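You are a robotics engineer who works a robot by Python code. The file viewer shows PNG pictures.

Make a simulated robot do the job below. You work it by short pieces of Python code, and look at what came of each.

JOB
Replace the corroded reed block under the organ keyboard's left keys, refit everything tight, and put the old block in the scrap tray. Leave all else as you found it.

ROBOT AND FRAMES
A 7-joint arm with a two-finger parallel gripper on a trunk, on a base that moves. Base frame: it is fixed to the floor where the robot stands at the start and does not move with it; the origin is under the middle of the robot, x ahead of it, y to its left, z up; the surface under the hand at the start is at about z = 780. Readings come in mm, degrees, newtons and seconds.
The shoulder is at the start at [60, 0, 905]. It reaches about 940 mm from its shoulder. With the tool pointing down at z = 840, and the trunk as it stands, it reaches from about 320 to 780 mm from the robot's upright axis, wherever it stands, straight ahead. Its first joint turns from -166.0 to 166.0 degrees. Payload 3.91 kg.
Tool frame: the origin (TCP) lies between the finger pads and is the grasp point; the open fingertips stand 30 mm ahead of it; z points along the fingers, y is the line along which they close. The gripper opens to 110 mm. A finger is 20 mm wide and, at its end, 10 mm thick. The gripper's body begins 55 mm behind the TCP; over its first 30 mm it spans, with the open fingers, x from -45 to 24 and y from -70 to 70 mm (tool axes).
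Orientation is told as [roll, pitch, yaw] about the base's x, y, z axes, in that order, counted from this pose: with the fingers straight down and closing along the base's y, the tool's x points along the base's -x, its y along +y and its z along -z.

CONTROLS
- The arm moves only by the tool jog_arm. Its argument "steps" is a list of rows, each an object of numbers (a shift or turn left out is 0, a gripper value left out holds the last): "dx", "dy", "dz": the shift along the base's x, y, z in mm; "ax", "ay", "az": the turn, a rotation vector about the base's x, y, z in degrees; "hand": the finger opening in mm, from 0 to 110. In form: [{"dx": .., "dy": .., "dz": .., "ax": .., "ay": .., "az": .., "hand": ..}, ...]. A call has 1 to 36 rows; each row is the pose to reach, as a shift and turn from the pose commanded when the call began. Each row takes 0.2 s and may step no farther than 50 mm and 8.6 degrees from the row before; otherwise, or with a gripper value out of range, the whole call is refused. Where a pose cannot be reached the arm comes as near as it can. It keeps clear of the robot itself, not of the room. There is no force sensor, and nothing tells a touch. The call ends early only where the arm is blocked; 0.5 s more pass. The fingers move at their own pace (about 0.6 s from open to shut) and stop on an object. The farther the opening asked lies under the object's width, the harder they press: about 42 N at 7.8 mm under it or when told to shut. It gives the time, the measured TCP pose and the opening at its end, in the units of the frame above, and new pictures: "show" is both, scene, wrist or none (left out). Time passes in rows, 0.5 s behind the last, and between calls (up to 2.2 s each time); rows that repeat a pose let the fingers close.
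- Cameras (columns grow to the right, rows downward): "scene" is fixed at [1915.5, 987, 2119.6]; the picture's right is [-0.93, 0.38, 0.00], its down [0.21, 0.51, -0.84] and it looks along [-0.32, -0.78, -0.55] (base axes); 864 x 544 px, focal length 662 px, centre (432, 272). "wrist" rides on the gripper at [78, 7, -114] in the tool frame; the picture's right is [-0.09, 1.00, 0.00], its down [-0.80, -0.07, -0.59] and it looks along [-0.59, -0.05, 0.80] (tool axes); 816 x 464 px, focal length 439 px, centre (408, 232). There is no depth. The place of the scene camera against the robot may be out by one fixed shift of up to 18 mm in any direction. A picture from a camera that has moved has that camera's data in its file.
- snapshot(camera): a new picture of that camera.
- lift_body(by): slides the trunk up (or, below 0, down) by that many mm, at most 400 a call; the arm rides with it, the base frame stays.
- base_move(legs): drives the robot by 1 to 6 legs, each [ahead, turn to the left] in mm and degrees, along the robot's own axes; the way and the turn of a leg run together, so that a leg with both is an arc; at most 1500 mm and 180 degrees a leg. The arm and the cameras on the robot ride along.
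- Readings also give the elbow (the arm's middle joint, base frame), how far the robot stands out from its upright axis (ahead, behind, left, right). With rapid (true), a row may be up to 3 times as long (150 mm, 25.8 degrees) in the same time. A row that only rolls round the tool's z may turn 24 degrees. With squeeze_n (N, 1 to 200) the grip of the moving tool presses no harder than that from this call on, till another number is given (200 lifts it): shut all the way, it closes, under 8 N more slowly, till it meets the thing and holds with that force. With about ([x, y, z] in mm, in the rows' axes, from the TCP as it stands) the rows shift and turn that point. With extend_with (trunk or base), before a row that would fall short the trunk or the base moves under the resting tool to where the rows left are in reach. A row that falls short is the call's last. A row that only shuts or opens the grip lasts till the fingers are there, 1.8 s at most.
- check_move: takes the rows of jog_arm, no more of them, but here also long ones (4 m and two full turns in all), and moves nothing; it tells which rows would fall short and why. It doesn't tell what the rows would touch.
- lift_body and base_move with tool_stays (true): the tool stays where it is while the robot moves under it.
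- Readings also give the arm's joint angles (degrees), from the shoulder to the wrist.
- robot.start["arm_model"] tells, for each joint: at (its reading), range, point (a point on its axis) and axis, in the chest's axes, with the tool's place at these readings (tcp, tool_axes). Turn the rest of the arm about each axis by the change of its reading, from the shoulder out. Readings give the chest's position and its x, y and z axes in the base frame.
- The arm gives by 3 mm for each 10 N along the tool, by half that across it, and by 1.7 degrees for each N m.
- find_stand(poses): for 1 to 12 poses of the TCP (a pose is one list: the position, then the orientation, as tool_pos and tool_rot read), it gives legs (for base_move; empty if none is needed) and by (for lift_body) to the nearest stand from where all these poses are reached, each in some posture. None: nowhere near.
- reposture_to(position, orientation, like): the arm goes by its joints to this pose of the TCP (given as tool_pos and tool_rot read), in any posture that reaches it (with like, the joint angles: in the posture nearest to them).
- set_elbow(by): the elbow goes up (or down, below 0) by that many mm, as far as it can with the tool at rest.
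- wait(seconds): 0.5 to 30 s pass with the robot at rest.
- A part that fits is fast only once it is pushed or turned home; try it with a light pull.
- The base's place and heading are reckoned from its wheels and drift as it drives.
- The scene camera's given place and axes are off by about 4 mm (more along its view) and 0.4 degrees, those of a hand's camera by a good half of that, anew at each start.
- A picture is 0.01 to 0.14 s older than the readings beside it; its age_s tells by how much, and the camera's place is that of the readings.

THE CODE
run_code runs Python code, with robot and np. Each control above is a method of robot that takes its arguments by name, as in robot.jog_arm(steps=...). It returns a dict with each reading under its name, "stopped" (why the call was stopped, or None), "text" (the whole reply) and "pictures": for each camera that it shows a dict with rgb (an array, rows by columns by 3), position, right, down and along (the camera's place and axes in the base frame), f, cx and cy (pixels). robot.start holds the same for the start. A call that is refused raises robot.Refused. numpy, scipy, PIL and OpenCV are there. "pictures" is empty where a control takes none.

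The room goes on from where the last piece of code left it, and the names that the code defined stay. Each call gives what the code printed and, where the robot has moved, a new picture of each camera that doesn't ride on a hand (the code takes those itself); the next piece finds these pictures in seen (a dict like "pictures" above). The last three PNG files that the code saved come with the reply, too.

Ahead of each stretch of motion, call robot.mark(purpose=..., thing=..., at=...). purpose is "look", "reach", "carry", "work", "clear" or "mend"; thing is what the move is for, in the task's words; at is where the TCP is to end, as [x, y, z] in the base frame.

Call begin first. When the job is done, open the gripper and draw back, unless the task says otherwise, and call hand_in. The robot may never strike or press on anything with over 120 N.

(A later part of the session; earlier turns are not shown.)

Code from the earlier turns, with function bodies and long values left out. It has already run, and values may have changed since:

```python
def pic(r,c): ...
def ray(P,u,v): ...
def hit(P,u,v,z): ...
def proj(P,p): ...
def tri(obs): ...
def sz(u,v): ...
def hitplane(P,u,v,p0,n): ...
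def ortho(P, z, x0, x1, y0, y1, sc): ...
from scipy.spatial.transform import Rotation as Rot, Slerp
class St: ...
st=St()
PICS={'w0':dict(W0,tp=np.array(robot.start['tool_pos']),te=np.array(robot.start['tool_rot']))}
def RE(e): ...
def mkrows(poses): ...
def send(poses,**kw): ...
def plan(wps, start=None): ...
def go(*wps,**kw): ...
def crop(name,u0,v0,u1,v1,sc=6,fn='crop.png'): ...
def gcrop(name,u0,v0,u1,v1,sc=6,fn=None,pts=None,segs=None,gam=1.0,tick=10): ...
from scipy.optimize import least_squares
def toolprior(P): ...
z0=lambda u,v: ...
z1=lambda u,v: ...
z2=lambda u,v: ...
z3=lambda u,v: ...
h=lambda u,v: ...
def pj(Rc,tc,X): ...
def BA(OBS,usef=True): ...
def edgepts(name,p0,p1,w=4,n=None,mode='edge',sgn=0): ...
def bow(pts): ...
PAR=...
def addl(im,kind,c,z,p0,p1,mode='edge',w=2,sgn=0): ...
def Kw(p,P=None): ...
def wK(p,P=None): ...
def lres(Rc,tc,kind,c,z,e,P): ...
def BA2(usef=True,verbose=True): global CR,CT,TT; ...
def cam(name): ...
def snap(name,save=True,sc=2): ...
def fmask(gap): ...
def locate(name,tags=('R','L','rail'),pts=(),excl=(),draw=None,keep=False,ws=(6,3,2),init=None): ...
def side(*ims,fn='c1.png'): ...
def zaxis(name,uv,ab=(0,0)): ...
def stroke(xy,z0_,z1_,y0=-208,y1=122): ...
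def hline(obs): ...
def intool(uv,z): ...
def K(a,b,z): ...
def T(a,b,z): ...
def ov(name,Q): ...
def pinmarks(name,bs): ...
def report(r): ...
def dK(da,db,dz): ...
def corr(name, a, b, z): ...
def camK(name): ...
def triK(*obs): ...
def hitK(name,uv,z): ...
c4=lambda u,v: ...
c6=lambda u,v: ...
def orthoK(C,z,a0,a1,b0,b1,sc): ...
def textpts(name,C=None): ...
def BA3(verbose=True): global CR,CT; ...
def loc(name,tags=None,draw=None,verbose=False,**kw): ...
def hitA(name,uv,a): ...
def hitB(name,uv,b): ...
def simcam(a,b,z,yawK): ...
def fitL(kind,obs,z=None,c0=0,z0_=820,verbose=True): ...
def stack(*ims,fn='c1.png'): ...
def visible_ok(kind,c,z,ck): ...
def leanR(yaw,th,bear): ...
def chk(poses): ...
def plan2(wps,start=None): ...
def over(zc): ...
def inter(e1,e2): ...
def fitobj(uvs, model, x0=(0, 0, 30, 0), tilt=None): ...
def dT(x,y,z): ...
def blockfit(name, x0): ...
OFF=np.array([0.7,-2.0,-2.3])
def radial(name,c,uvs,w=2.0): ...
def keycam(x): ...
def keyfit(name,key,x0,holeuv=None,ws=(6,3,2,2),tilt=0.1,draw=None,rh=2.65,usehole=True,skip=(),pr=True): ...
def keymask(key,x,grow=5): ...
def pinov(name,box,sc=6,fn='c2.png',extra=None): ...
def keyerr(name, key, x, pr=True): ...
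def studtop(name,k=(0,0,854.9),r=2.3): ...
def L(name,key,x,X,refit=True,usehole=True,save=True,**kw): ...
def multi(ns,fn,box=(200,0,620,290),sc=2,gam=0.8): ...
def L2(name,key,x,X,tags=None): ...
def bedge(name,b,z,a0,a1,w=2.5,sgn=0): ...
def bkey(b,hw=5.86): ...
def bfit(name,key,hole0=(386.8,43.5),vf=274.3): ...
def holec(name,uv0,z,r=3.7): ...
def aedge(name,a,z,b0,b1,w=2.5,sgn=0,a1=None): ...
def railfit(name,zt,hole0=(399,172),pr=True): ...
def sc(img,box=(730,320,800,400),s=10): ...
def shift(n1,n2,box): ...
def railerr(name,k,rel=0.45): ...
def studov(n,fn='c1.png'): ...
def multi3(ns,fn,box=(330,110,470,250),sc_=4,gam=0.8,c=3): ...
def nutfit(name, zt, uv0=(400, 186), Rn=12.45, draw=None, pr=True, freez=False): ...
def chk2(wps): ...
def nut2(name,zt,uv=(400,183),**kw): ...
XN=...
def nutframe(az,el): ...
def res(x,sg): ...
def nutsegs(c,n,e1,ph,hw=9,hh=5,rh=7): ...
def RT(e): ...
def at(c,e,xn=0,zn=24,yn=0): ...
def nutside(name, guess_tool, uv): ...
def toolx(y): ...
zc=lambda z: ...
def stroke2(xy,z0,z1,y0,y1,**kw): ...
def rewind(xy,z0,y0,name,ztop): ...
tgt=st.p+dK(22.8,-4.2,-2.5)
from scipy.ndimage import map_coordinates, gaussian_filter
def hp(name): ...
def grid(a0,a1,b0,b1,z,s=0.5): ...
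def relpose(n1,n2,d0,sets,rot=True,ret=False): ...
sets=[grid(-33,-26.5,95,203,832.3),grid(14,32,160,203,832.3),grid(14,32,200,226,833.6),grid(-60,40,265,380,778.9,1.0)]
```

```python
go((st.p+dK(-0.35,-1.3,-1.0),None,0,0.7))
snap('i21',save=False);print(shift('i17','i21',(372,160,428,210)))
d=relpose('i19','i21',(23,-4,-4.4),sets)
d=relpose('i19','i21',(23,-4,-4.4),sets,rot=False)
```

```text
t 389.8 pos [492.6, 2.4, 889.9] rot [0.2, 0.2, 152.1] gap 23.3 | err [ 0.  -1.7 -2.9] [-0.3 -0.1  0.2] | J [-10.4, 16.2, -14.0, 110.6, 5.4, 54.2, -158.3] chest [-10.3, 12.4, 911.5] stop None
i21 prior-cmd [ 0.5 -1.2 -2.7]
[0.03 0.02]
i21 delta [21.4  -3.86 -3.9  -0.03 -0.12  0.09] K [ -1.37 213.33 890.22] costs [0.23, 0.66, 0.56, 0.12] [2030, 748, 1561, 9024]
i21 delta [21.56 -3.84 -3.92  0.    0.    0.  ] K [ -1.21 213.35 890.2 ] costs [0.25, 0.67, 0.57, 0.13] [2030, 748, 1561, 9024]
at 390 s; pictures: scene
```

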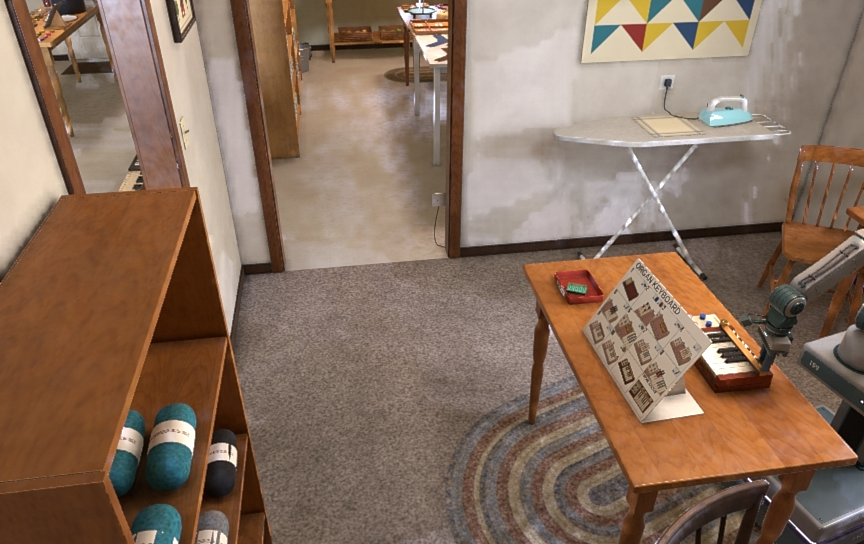

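```python
go((st.p+dK(0.6,-0.3,-1.5),None,0,0.9))
snap('i22',save=False);print(shift('i17','i22',(372,160,428,210)))
d=relpose('i19','i22',(22.5,-4,-5.4),sets)
d=relpose('i19','i22',(22.5,-4,-5.4),sets,rot=False)
```

```text
t 390.6 pos [495.1, 2.0, 887.6] rot [0.2, 0.2, 152.1] gap 23.3 | err [ 2.  -1.6 -3.7] [-0.3 -0.1  0.2] | J [-10.1, 16.6, -14.0, 110.4, 5.5, 54.1, -158.6] chest [-10.2, 12.5, 911.5] stop None
i22 prior-cmd [ 2.3 -1.3 -3.6]
[-0.06  0.05]
i22 delta [23.31 -4.9  -5.03 -0.02 -0.2   0.1 ] K [  0.53 212.3  889.09] costs [0.26, 0.76, 0.54, 0.11] [2033, 748, 1561, 9061]
i22 delta [23.57 -4.85 -5.07  0.   -0.    0.  ] K [  0.8  212.35 889.05] costs [0.3, 0.77, 0.55, 0.12] [2033, 748, 1561, 9061]
at 391 s; pictures: scene
```

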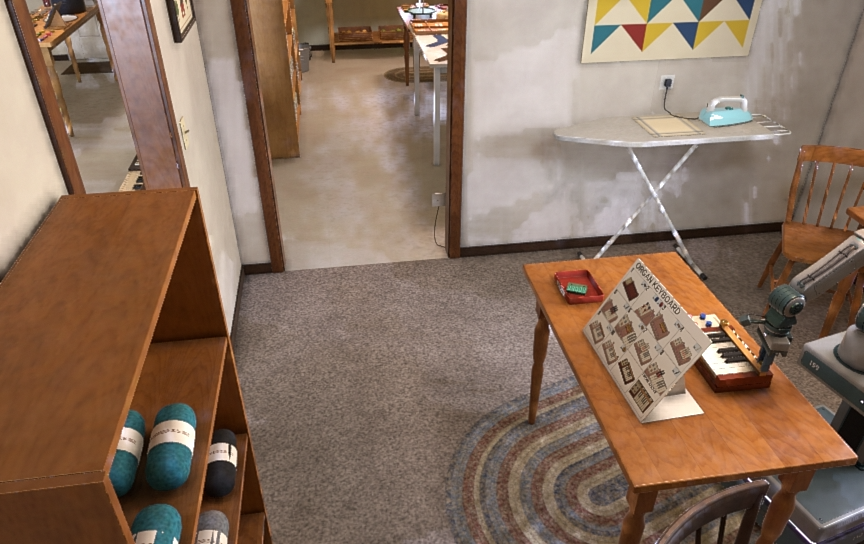

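```python
go((st.p+dK(-0.1,0.3,-4.5),None,0,1.6))
snap('i23',save=False);print(shift('i17','i23',(372,160,428,210)));r=nut2('i23',19,uv=(400,185))
d=relpose('i19','i23',(23,-4.4,-9.5),sets)
gcrop('i23',320,110,500,280,sc=6,fn='c.png')
```

```text
t 391.6 pos [495.2, 2.3, 884.8] rot [0.2, 0.2, 152.1] gap 23.3 | err [ 2.1 -1.6 -2. ] [-0.3 -0.1  0.2] | J [-10.2, 16.8, -13.9, 110.8, 5.6, 53.4, -158.4] chest [-10.2, 12.5, 911.5] stop None
i23 prior-cmd [ 1.5 -1.5 -2.7]
[-0.04  0.02]
i23 hole [-0.39  0.04] rim [-0.36  0.09] apothem 12.59 flats in tool 7.1 flats at yaw 25.0 mod 30; mad 0.05 gap 23.3
i23 delta [22.74 -3.85 -9.31 -0.08 -0.11  0.1 ] K [ -0.03 213.34 884.8 ] costs [0.3, 0.6, 0.55, 0.11] [2046, 748, 1561, 9056]
at 392 s; pictures: scene, c.png
```

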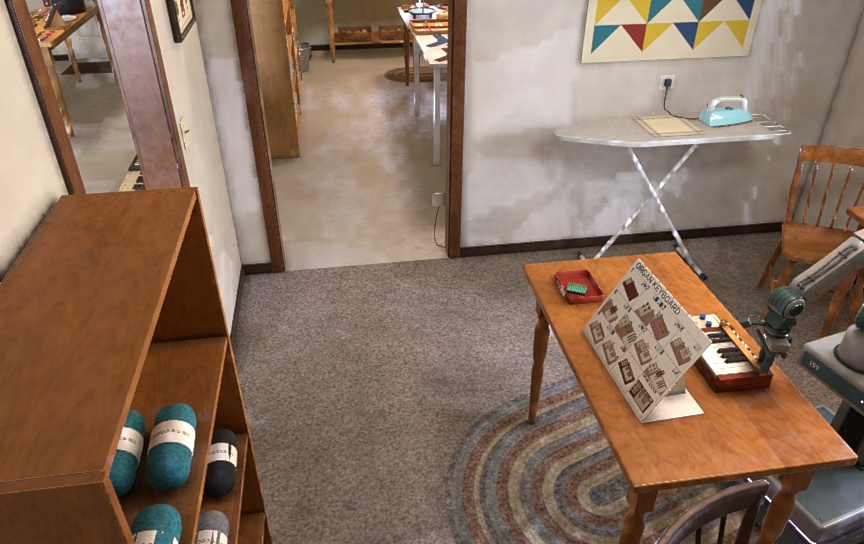

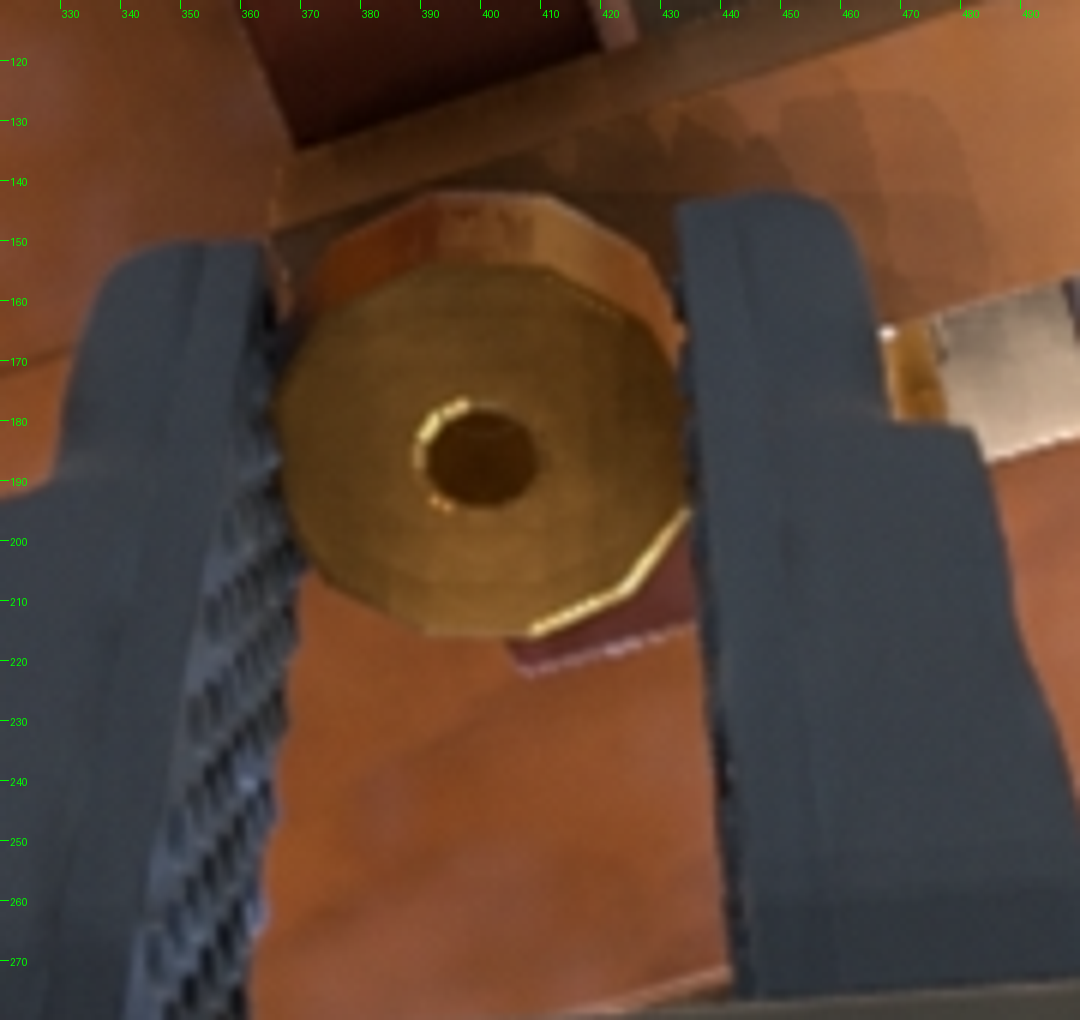

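```python
robot.mark(purpose='work',thing='right rail nut: press onto the thread',at=Kw([0,212.8,883]).tolist())
go((st.p+dK(0,0,-3.0),None,0,1.5))
snap('i24',save=False);print(shift('i17','i24',(372,160,428,210)));r=nut2('i24',19,uv=(400,185))
d=relpose('i19','i24',(23,-4.4,-11),sets)
print(wK(st.p+OFF))
chk2([(st.p+np.array([0,0,-1]),-178.1,0,10,23.6)])
```

```text
t 392.2 pos [493.7, 3.0, 883.7] rot [0.3, 0.2, 152.0] gap 23.3 | err [ 0.6 -0.9 -0.1] [-0.4 -0.   0.1] | J [-10.2, 16.9, -13.8, 111.0, 5.5, 53.2, -158.3] chest [-10.2, 12.3, 911.6] stop None
i24 prior-cmd [ 0.2 -1.2 -1. ]
[-0.11 -0.31]
i24 hole [-0.25  0.05] rim [-0.24  0.09] apothem 12.58 flats in tool 7.2 flats at yaw 24.8 mod 30; mad 0.06 gap 23.3
i24 delta [ 22.22  -4.16 -10.8   -0.05  -0.15   0.07] K [ -0.55 213.03 883.32] costs [0.29, 0.68, 0.56, 0.1] [2054, 748, 1561, 9049]
[ -1.05 213.5  881.5 ]
every row is in reach
at 392 s; pictures: scene
```

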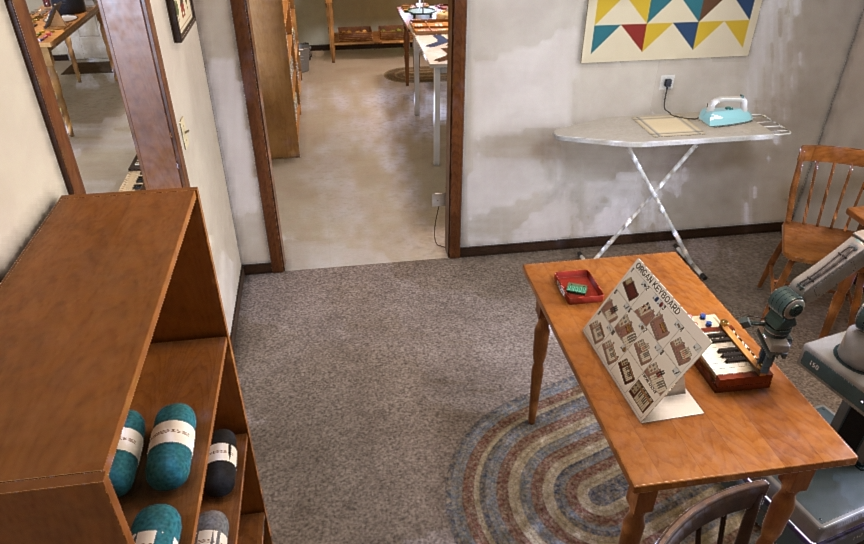

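```python
robot.mark(purpose='work',thing='right rail nut: screw down',at=Kw([0,212.8,882.4]).tolist())
p0=st.p.copy();cR=p0-0.3*toolx(151.9)+dK(0.3,0,0.3)
ys=np.linspace(151.9,-178.1,15)[1:]
send([(cR+0.3*toolx(y)+np.array([0,0,(y-151.9)/360]),np.array([0,0,y]),0) for y in ys])
snap('i25');print(shift('i17','i25',(372,160,428,210)));r=nut2('i25',19,uv=(400,185))
p=loc('i25',tags=['R'],excl=XN,verbose=True);print(toolprior(PICS['i25'])[0])
```

```text
t 395.7 pos [494.6, 1.5, 881.3] rot [0.3, 0.0, -178.4] gap 23.3 | err [ 1.2 -2.5 -1.9] [-0.3 -0.  -0.3] | J [-55.1, 42.6, -80.2, 110.9, 45.9, 69.1, 135.8] chest [-10.4, 12.4, 911.3] stop None
i25 prior-cmd [ 0.7 -2.  -1.6]
[-0.84 -0.28]
i25 hole [-0.23  0.07] rim [-0.28  0.02] apothem 12.54 flats in tool 6.7 flats at yaw 24.9 mod 30; mad 0.07 gap 23.3
i25 K [  0.96 213.94 883.18] tilt [0.38 0.  ] yawK -164.52 |  vs prior [ 1.72 -0.09  1.61 -0.05  0.01  0.09] sd [0.56 0.16 0.61] | vs cmd [ 2.43 -2.13 -0.  ] txt 0
    [('g7', 0.0), ('ab', -0.0), ('bFr', -0.1)]
[494.08955624   1.9808226  881.56945825]
at 396 s; pictures: scene, i25.png
```

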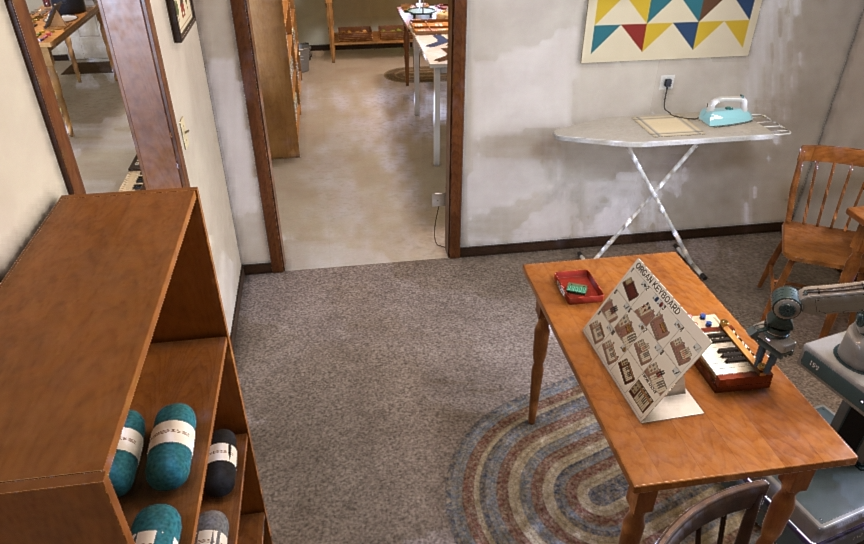

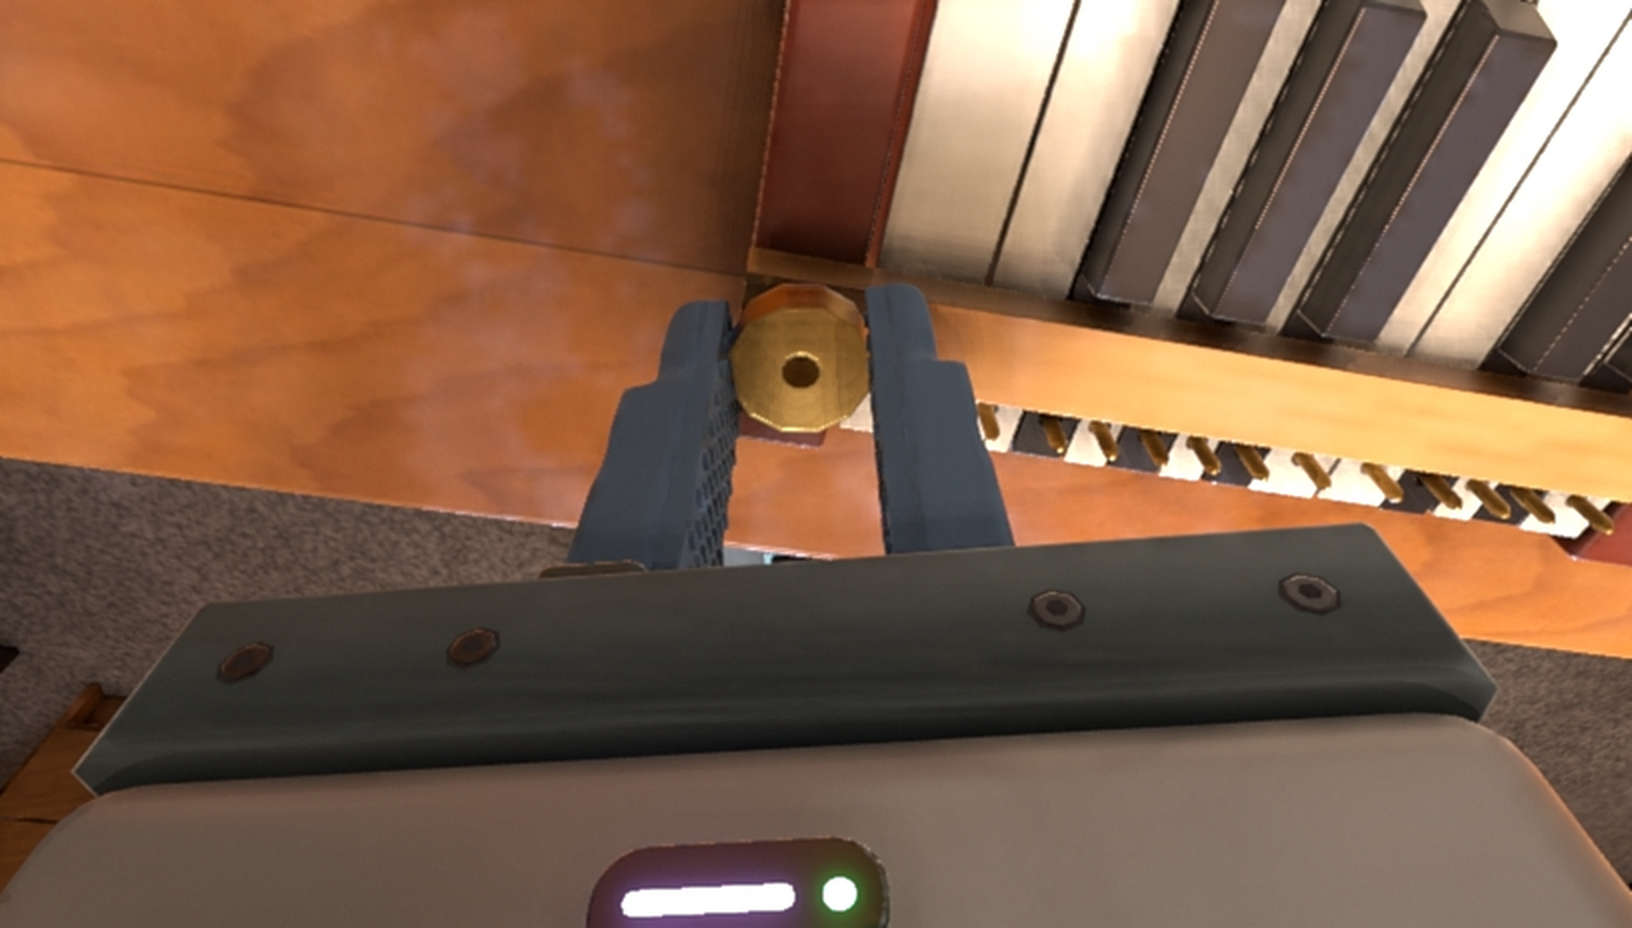

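```python
xyR=cR[:2].copy()
def rewindR(xy,z0,name,ztop,y0=151.9):
    ps=plan([([*xy,zc(z0)],None,36)])
    ps+=plan([(None,None,36),([*xy,zc(z0)],y0,36,10,23.6)],start=ps[-1])
    send(ps)
    snap(name,save=False);d0=wK(toolprior(PICS[name])[0])-wK(toolprior(PICS['i19'])[0])
    d=relpose('i19',name,d0,sets);p=wK(TT['i19'][0])+d[:3]
    r=nut2(name,p[2]-ztop);c=Kw(p)+dT(*r[0]);print('nut K',wK(c).round(2))
    return p,r
p,r=rewindR(xyR,882.4,'i26',863.4)
gcrop('i26',320,110,500,280,sc=6,fn='c.png')
```

```text
t 399.3 pos [494.1, 1.8, 881.6] rot [0.1, 0.3, 152.0] gap 35.4 | err [ 1.  -2.2 -3.1] [-0.2 -0.2  0.1] | J [-9.4, 16.8, -13.0, 111.1, 5.4, 53.0, -158.3] chest [-10.3, 12.5, 911.6] stop None
i26 prior-cmd [ 0.4 -1.4 -3. ]
i26 delta [ 22.04  -4.28 -11.56   0.01  -0.12   0.19] K [ -0.73 212.91 882.56] costs [0.31, 0.6, 0.54, 0.2] [2046, 748, 1561, 9064]
i26 hole [ 0.01 -0.18] rim [ 0.04 -0.16] apothem 12.58 flats in tool 6.9 flats at yaw 25.1 mod 30; mad 0.07 gap 35.4
nut K [ -0.67 213.07 863.4 ]
at 399 s; pictures: scene, c.png
```

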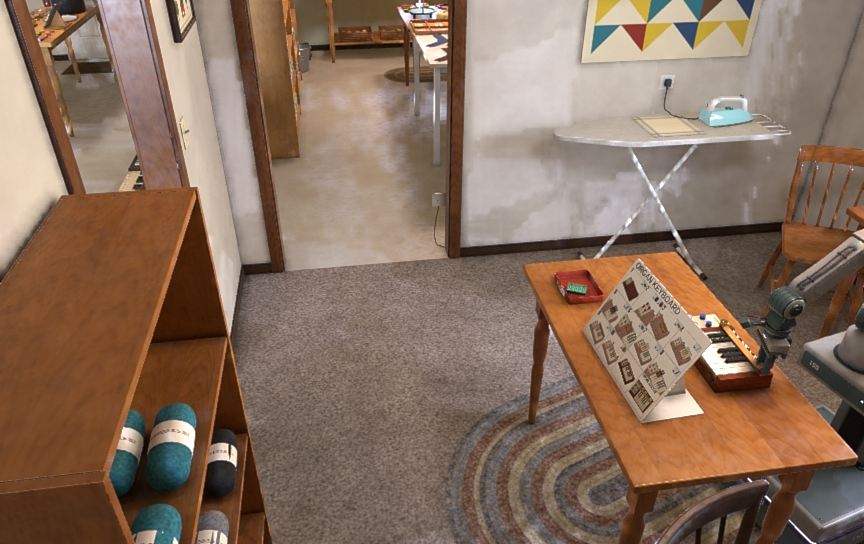

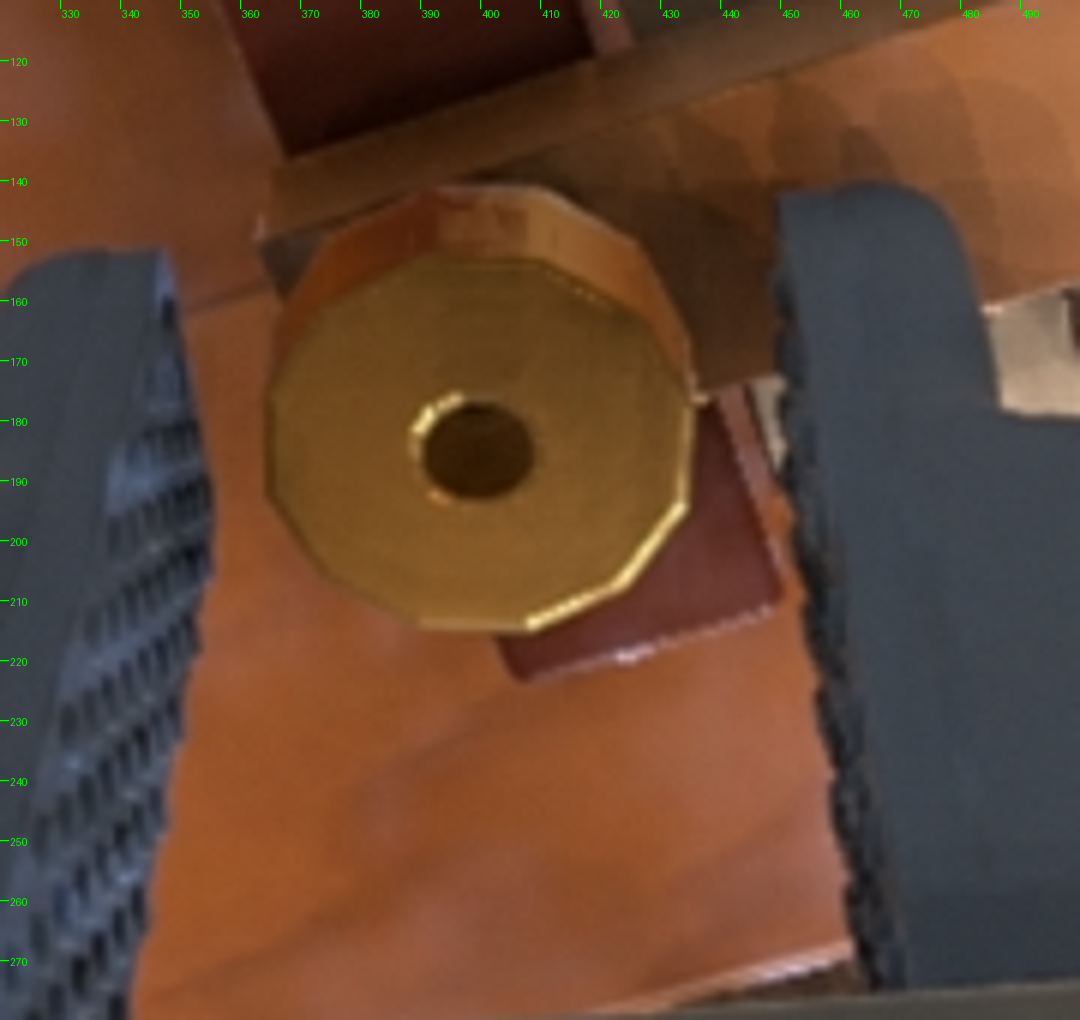

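```python
go((None,None,0),(None,None,0),([*xyR,zc(881.5)],-178.1,0,10,23.6))
snap('i27',save=False);nut2('i27',19,uv=(400,185))
p,r=rewindR(xyR,881.5,'i28',862.5)
```

```text
t 403.5 pos [495.5, 2.2, 881.5] rot [0.1, 0.3, -178.3] gap 23.4 | err [ 2.4 -1.8 -2.3] [-0.1 -0.3 -0.2] | J [-55.0, 42.1, -79.7, 110.9, 45.8, 68.5, 136.0] chest [-10.0, 12.2, 911.1] stop None
i27 prior-cmd [ 1.6 -1.3 -2.1]
i27 hole [-1.98  0.12] rim [-2.    0.01] apothem 12.55 flats in tool -7.6 flats at yaw 9.3 mod 30; mad 0.05 gap 23.4
t 407.4 pos [495.2, 1.5, 880.8] rot [0.1, 0.2, 152.2] gap 35.3 | err [ 2.1 -2.5 -3. ] [-0.2 -0.1  0.3] | J [-9.2, 17.1, -12.9, 111.0, 5.5, 53.0, -158.6] chest [-10.2, 12.5, 911.8] stop None
i28 prior-cmd [ 2.  -1.8 -3.6]
i28 delta [ 23.44  -4.67 -12.78   0.05  -0.01   0.31] K [  0.67 212.52 881.34] costs [0.36, 0.64, 0.58, 0.21] [2062, 748, 1546, 8908]
i28 hole [-1.59 -0.11] rim [-1.57 -0.11] apothem 12.56 flats in tool -6.7 flats at yaw 8.9 mod 30; mad 0.07 gap 35.3
nut K [ -0.84 213.02 862.5 ]
at 407 s; pictures: scene
```

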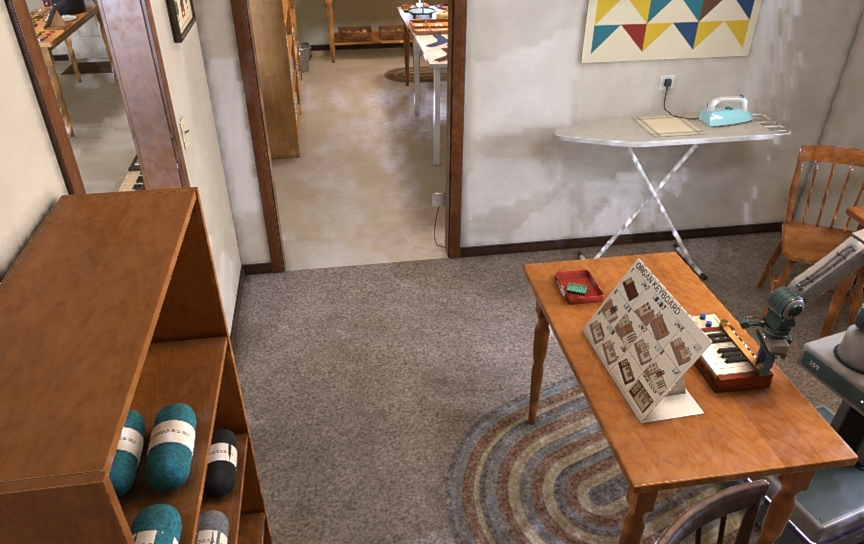

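```python
xyR=xyR+dK(-0.7,0.15,0)[:2]
go(([*xyR,zc(881.5)],None,0),(None,None,0),([*xyR,zc(880.6)],-178.1,0,10,23.6))
snap('i29',save=False);nut2('i29',19,uv=(400,185))
p,r=rewindR(xyR,880.7,'i30',861.7)
```

```text
t 411.7 pos [495.3, 1.6, 881.0] rot [0.1, 0.4, -178.1] gap 23.5 | err [ 2.9 -2.7 -1.9] [-0.1 -0.4 -0. ] | J [-54.9, 41.7, -79.4, 111.1, 45.6, 68.2, 135.9] chest [-10.1, 12.4, 911.1] stop None
i29 prior-cmd [ 2.5 -1.9 -1.8]
i29 hole [-1.98  0.12] rim [-2.01  0.07] apothem 12.49 flats in tool 7.7 flats at yaw 24.2 mod 30; mad 0.07 gap 23.5
t 415.6 pos [494.0, 4.0, 880.5] rot [0.1, 0.3, 152.4] gap 35.5 | err [ 1.6 -0.3 -2.5] [-0.2 -0.2  0.5] | J [-9.9, 16.8, -13.3, 111.4, 5.6, 52.7, -158.8] chest [-10.2, 12.5, 911.0] stop None
i30 prior-cmd [ 1.1 -0.3 -2.6]
i30 delta [ 21.39  -3.09 -14.05   0.16  -0.01   0.66] K [ -1.38 214.1  880.07] costs [0.31, 0.65, 0.53, 0.15] [2088, 748, 1561, 8992]
i30 hole [0.68 1.15] rim [0.7  1.13] apothem 12.55 flats in tool 8.1 flats at yaw 24.3 mod 30; mad 0.06 gap 35.5
nut K [ -0.99 212.83 861.7 ]
at 416 s; pictures: scene
```

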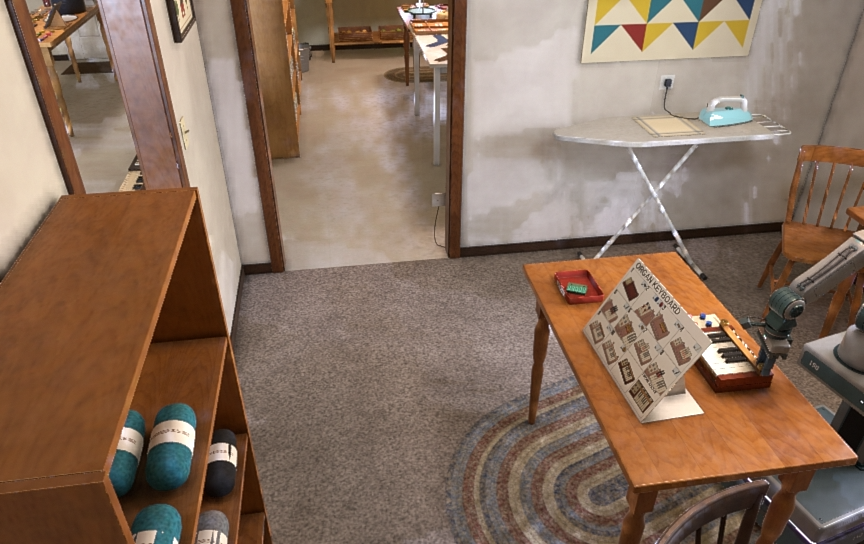

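```python
xy=xyR+dT(0.2,0.7,0)[:2]
go(([*xy,zc(880.7)],None,0),(None,None,0),([*xyR,zc(879.8)],-178.1,0,10,23.6))
snap('i31',save=False);nut2('i31',19,uv=(400,185))
p,r=rewindR(xyR,880.0,'i32',860.8)
gcrop('i32',320,110,500,280,sc=6,fn='c.png')
```

```text
t 419.9 pos [495.1, 2.2, 880.3] rot [0.1, 0.6, -178.4] gap 23.5 | err [ 2.7 -2.1 -1.8] [-0.1 -0.6 -0.3] | J [-54.9, 41.0, -78.8, 111.5, 45.0, 67.2, 136.6] chest [-8.2, 13.5, 911.4] stop None
i31 prior-cmd [ 1.9 -2.3 -2.1]
i31 hole [-1.92  0.1 ] rim [-1.94  0.07] apothem 12.56 flats in tool -8.2 flats at yaw 9.8 mod 30; mad 0.06 gap 23.5
t 423.8 pos [494.8, 2.4, 879.9] rot [0.0, -0.1, 152.2] gap 35.6 | err [ 2.4 -1.9 -2.4] [0.  0.1 0.3] | J [-8.9, 17.2, -12.6, 111.1, 5.7, 52.9, -158.8] chest [-8.8, 13.9, 912.7] stop None
i32 prior-cmd [ 1.8 -1.4 -2.6]
i32 delta [ 22.62  -4.01 -14.7    0.34   0.06   0.51] K [ -0.15 213.18 879.42] costs [0.45, 0.71, 0.54, 0.21] [2075, 748, 1558, 8951]
i32 hole [-1.04  0.7 ] rim [-1.09  0.7 ] apothem 12.47 flats in tool -7.0 flats at yaw 9.2 mod 30; mad 0.08 gap 35.6
nut K [ -1.35 212.77 860.8 ]
at 424 s; pictures: scene, c.png
```

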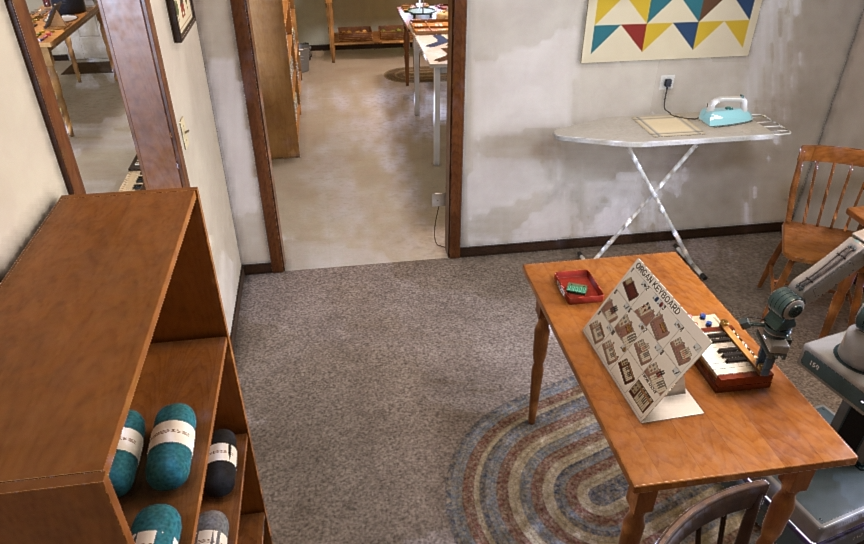

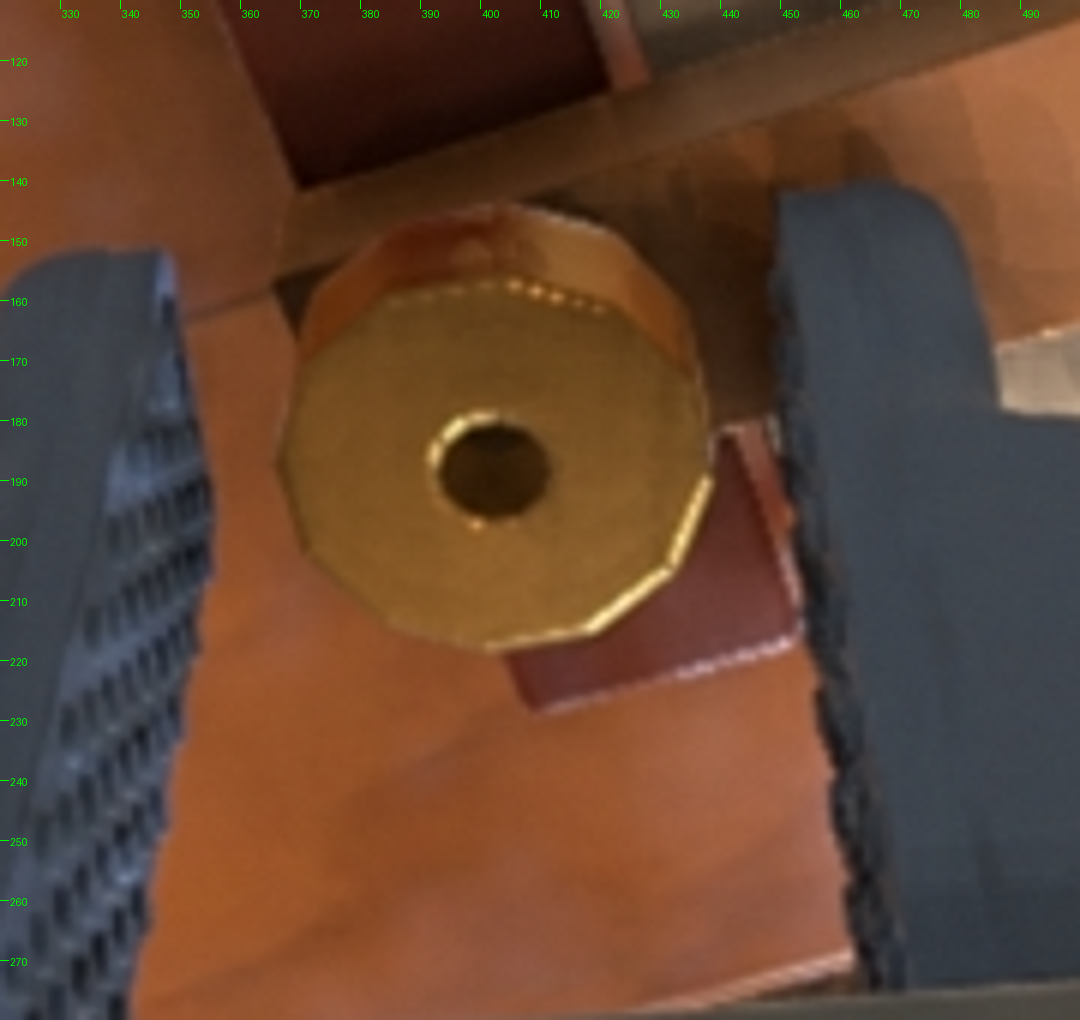

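```python
robot.mark(purpose='work',thing='right rail nut: tighten',at=Kw([0,212.8,879]).tolist())
xy=xyR+dT(-0.6,0.4,0)[:2]
go(([*xy,zc(880.0)],None,0),(None,None,0),([*xy,zc(879.5)],-35,0,10,23.6),squeeze_n=200)
snap('i33',save=False);nut2('i33',19,uv=(400,187))
gcrop('i33',320,110,500,280,sc=6,fn='c.png')
```

```text
t 426.6 pos [493.6, 2.2, 878.2] rot [-0.1, -0.2, -35.4] gap 23.1 | err [ 1.9 -2.  -3.6] [-0.2 -0.1 -0.4] | J [-37.1, 22.3, -47.2, 111.6, 20.5, 55.2, 15.4] chest [-8.1, 12.0, 910.7] stop None
i33 prior-cmd [ 1.3 -2.4 -3.5]
i33 hole [-1.47  0.03] rim [-1.34  0.16] apothem 12.63 flats in tool 10.5 flats at yaw 14.1 mod 30; mad 0.08 gap 23.1
at 427 s; pictures: scene, c.png
```

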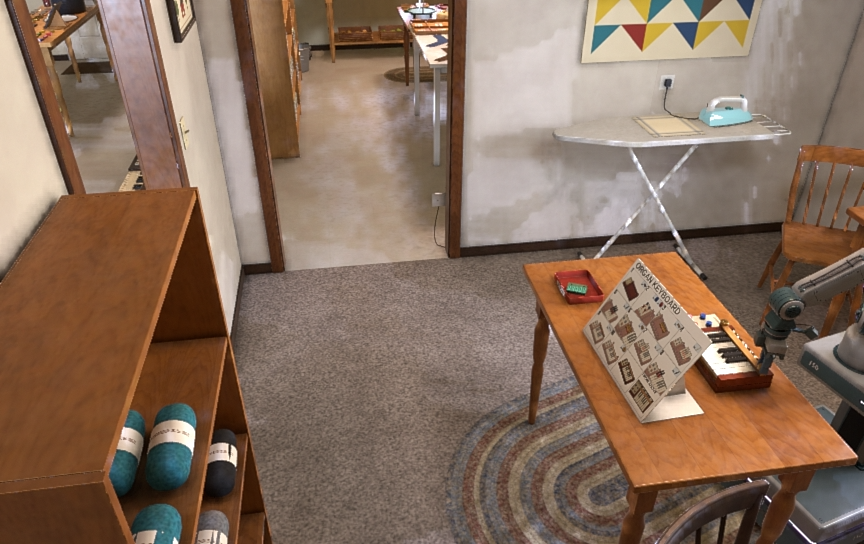

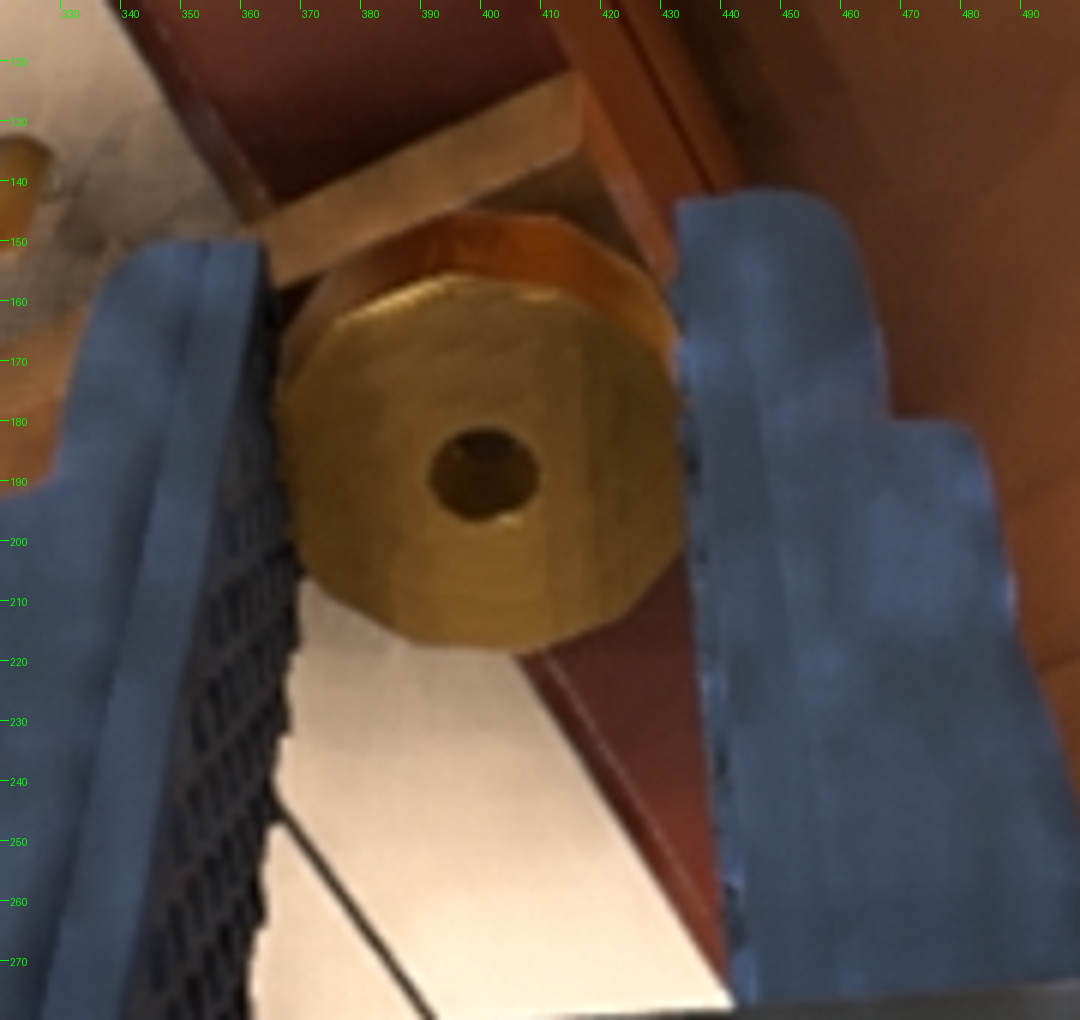

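```python
go(([*xy,zc(879.4)],-72,0,10,12.5))
snap('i34',save=False);nut2('i34',19,uv=(400,187))
gcrop('i34',320,110,500,280,sc=6,fn='c.png')
```

```text
t 427.6 pos [493.1, 3.7, 878.5] rot [0.0, 0.1, -71.0] gap 23.7 | err [ 1.4 -0.5 -3.2] [0.1 0.  1. ] | J [-41.7, 24.7, -53.8, 111.4, 24.7, 56.6, 47.2] chest [-8.4, 12.5, 910.7] stop None
i34 prior-cmd [ 0.7 -0.6 -2.5]
i34 hole [-2.58  0.06] rim [-2.44  0.08] apothem 12.51 flats in tool 2.3 flats at yaw 16.7 mod 30; mad 0.04 gap 23.7
at 428 s; pictures: scene, c.png
```

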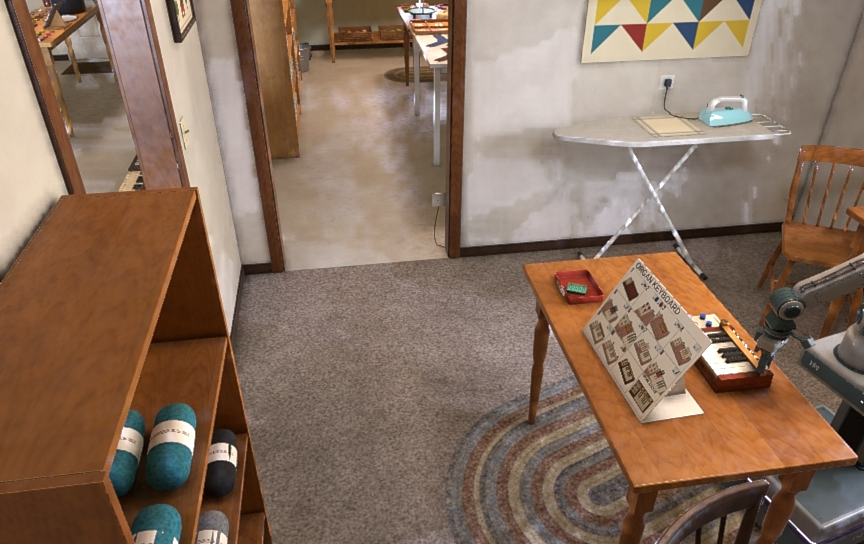

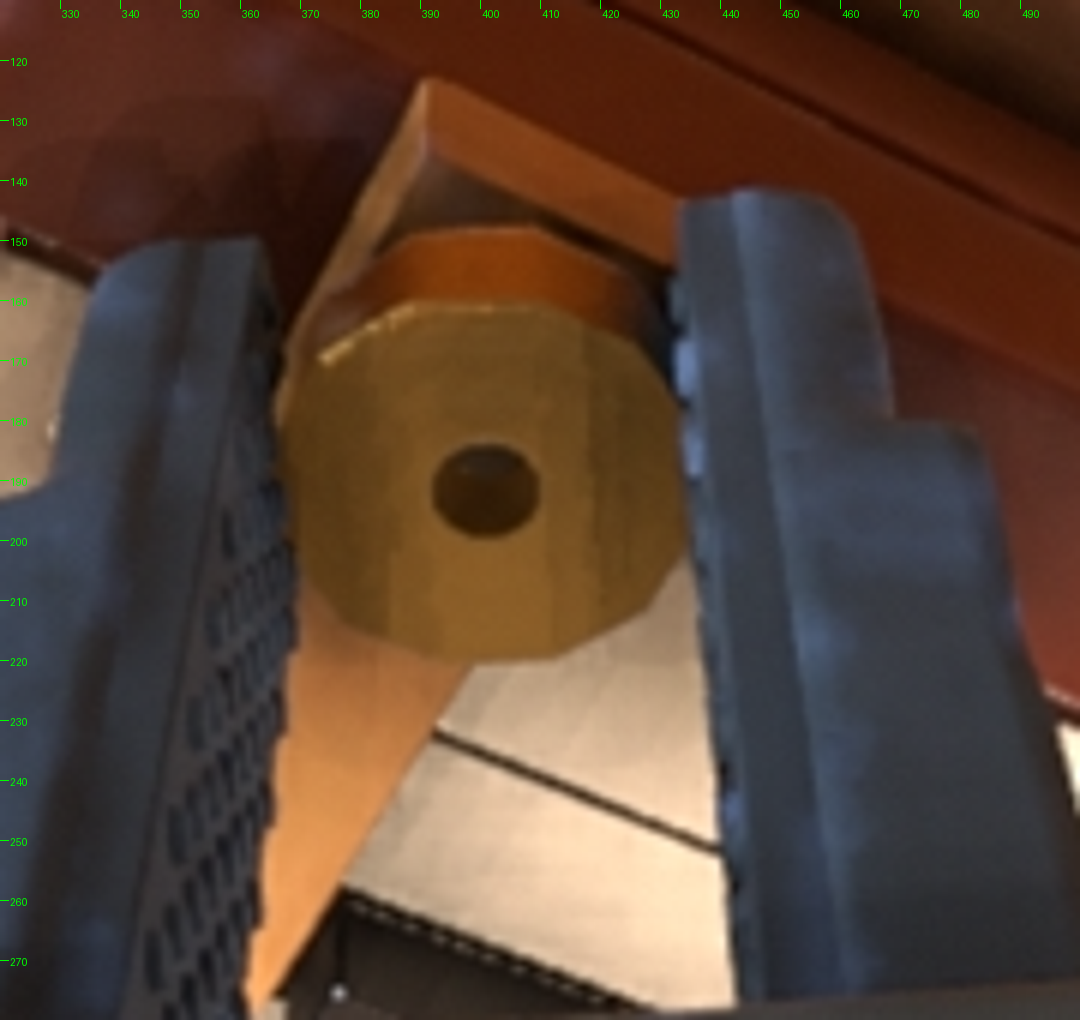

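```python
go((None,-92,0,10,7))
snap('i35',save=False);nut2('i35',19,uv=(401,189))
gcrop('i35',320,110,500,280,sc=6,fn='c.png')
```

```text
t 428.5 pos [494.4, 3.2, 879.4] rot [0.2, 0.2, -91.5] gap 24.8 | err [ 2.7 -1.  -2.3] [ 0.2 -0.2  0.5] | J [-45.2, 27.1, -59.2, 111.5, 28.7, 57.8, 64.1] chest [-9.7, 13.4, 910.9] stop None
i35 prior-cmd [ 1.5 -0.7 -3. ]
i35 hole [-1.85  0.09] rim [-1.78  0.1 ] apothem 12.52 flats in tool 12.2 flats at yaw 16.3 mod 30; mad 0.07 gap 24.8
at 428 s; pictures: scene, c.png
```

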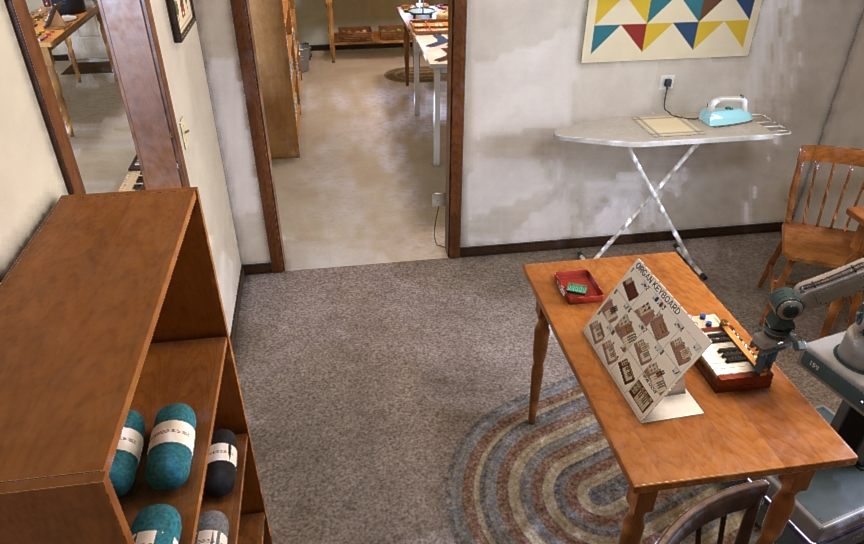

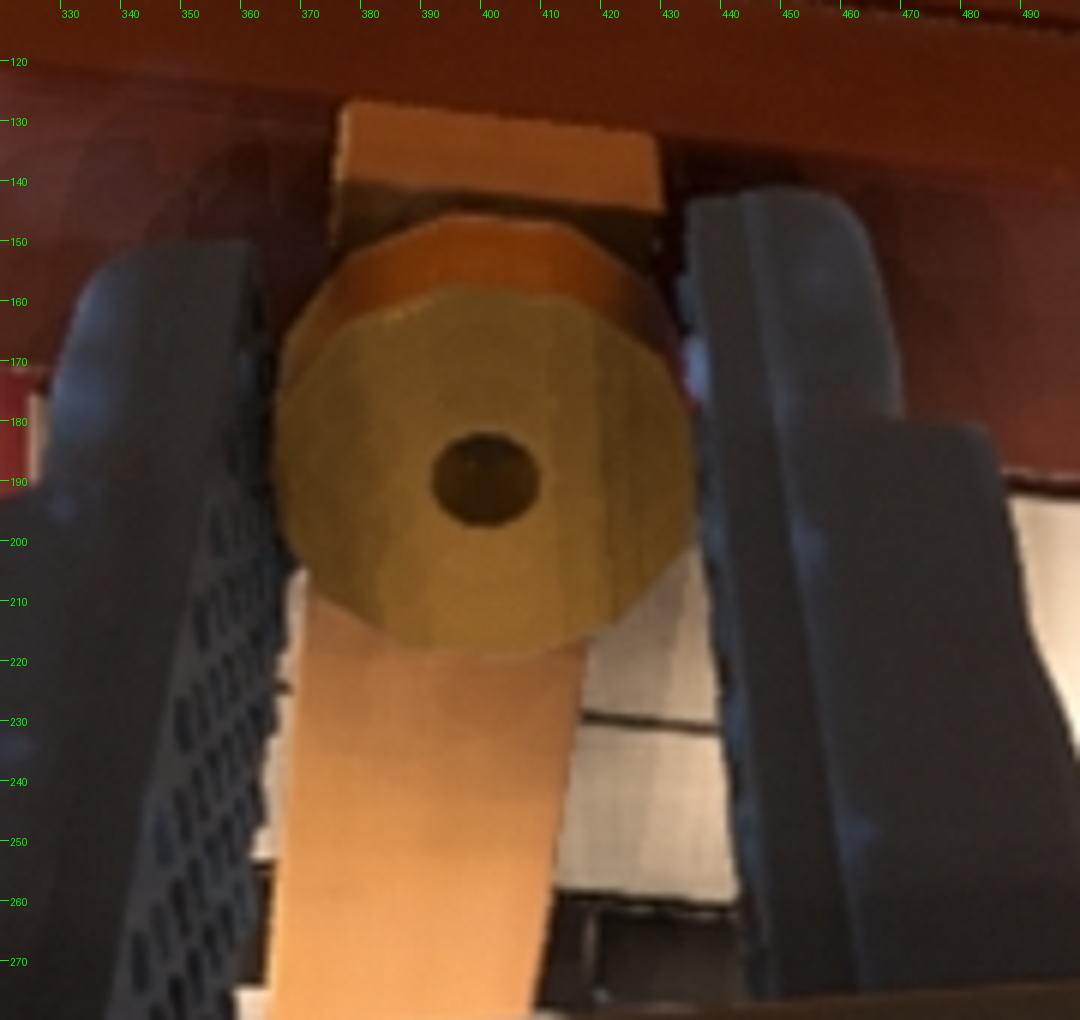

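```python
robot.mark(purpose='clear',thing='right rail nut',at=Kw([0,212.8,1090]).tolist())
go((None,None,45),(st.p+np.array([0,0,25]),None,45,13),(K(0,212.8,1090),-103.8,70,40))
snap('i36')
r=robot.snapshot(camera='scene');sc(r['pictures']['scene']['rgb'],(520,240,864,480),5).save('s.png')
```

```text
t 431.5 pos [498.7, 0.3, 1089.7] rot [0.3, 0.0, -103.6] gap 69.6 | err [ 4.8 -2.7 -2.6] [-0.1 -0.3  0.2] | J [-50.8, 19.6, -70.5, 85.2, 19.1, 88.7, 84.4] chest [-10.0, 13.4, 910.6] stop None
i36 prior-cmd [ 4.  -3.  -2.6]
at 432 s; pictures: scene, i36.png, s.png
```

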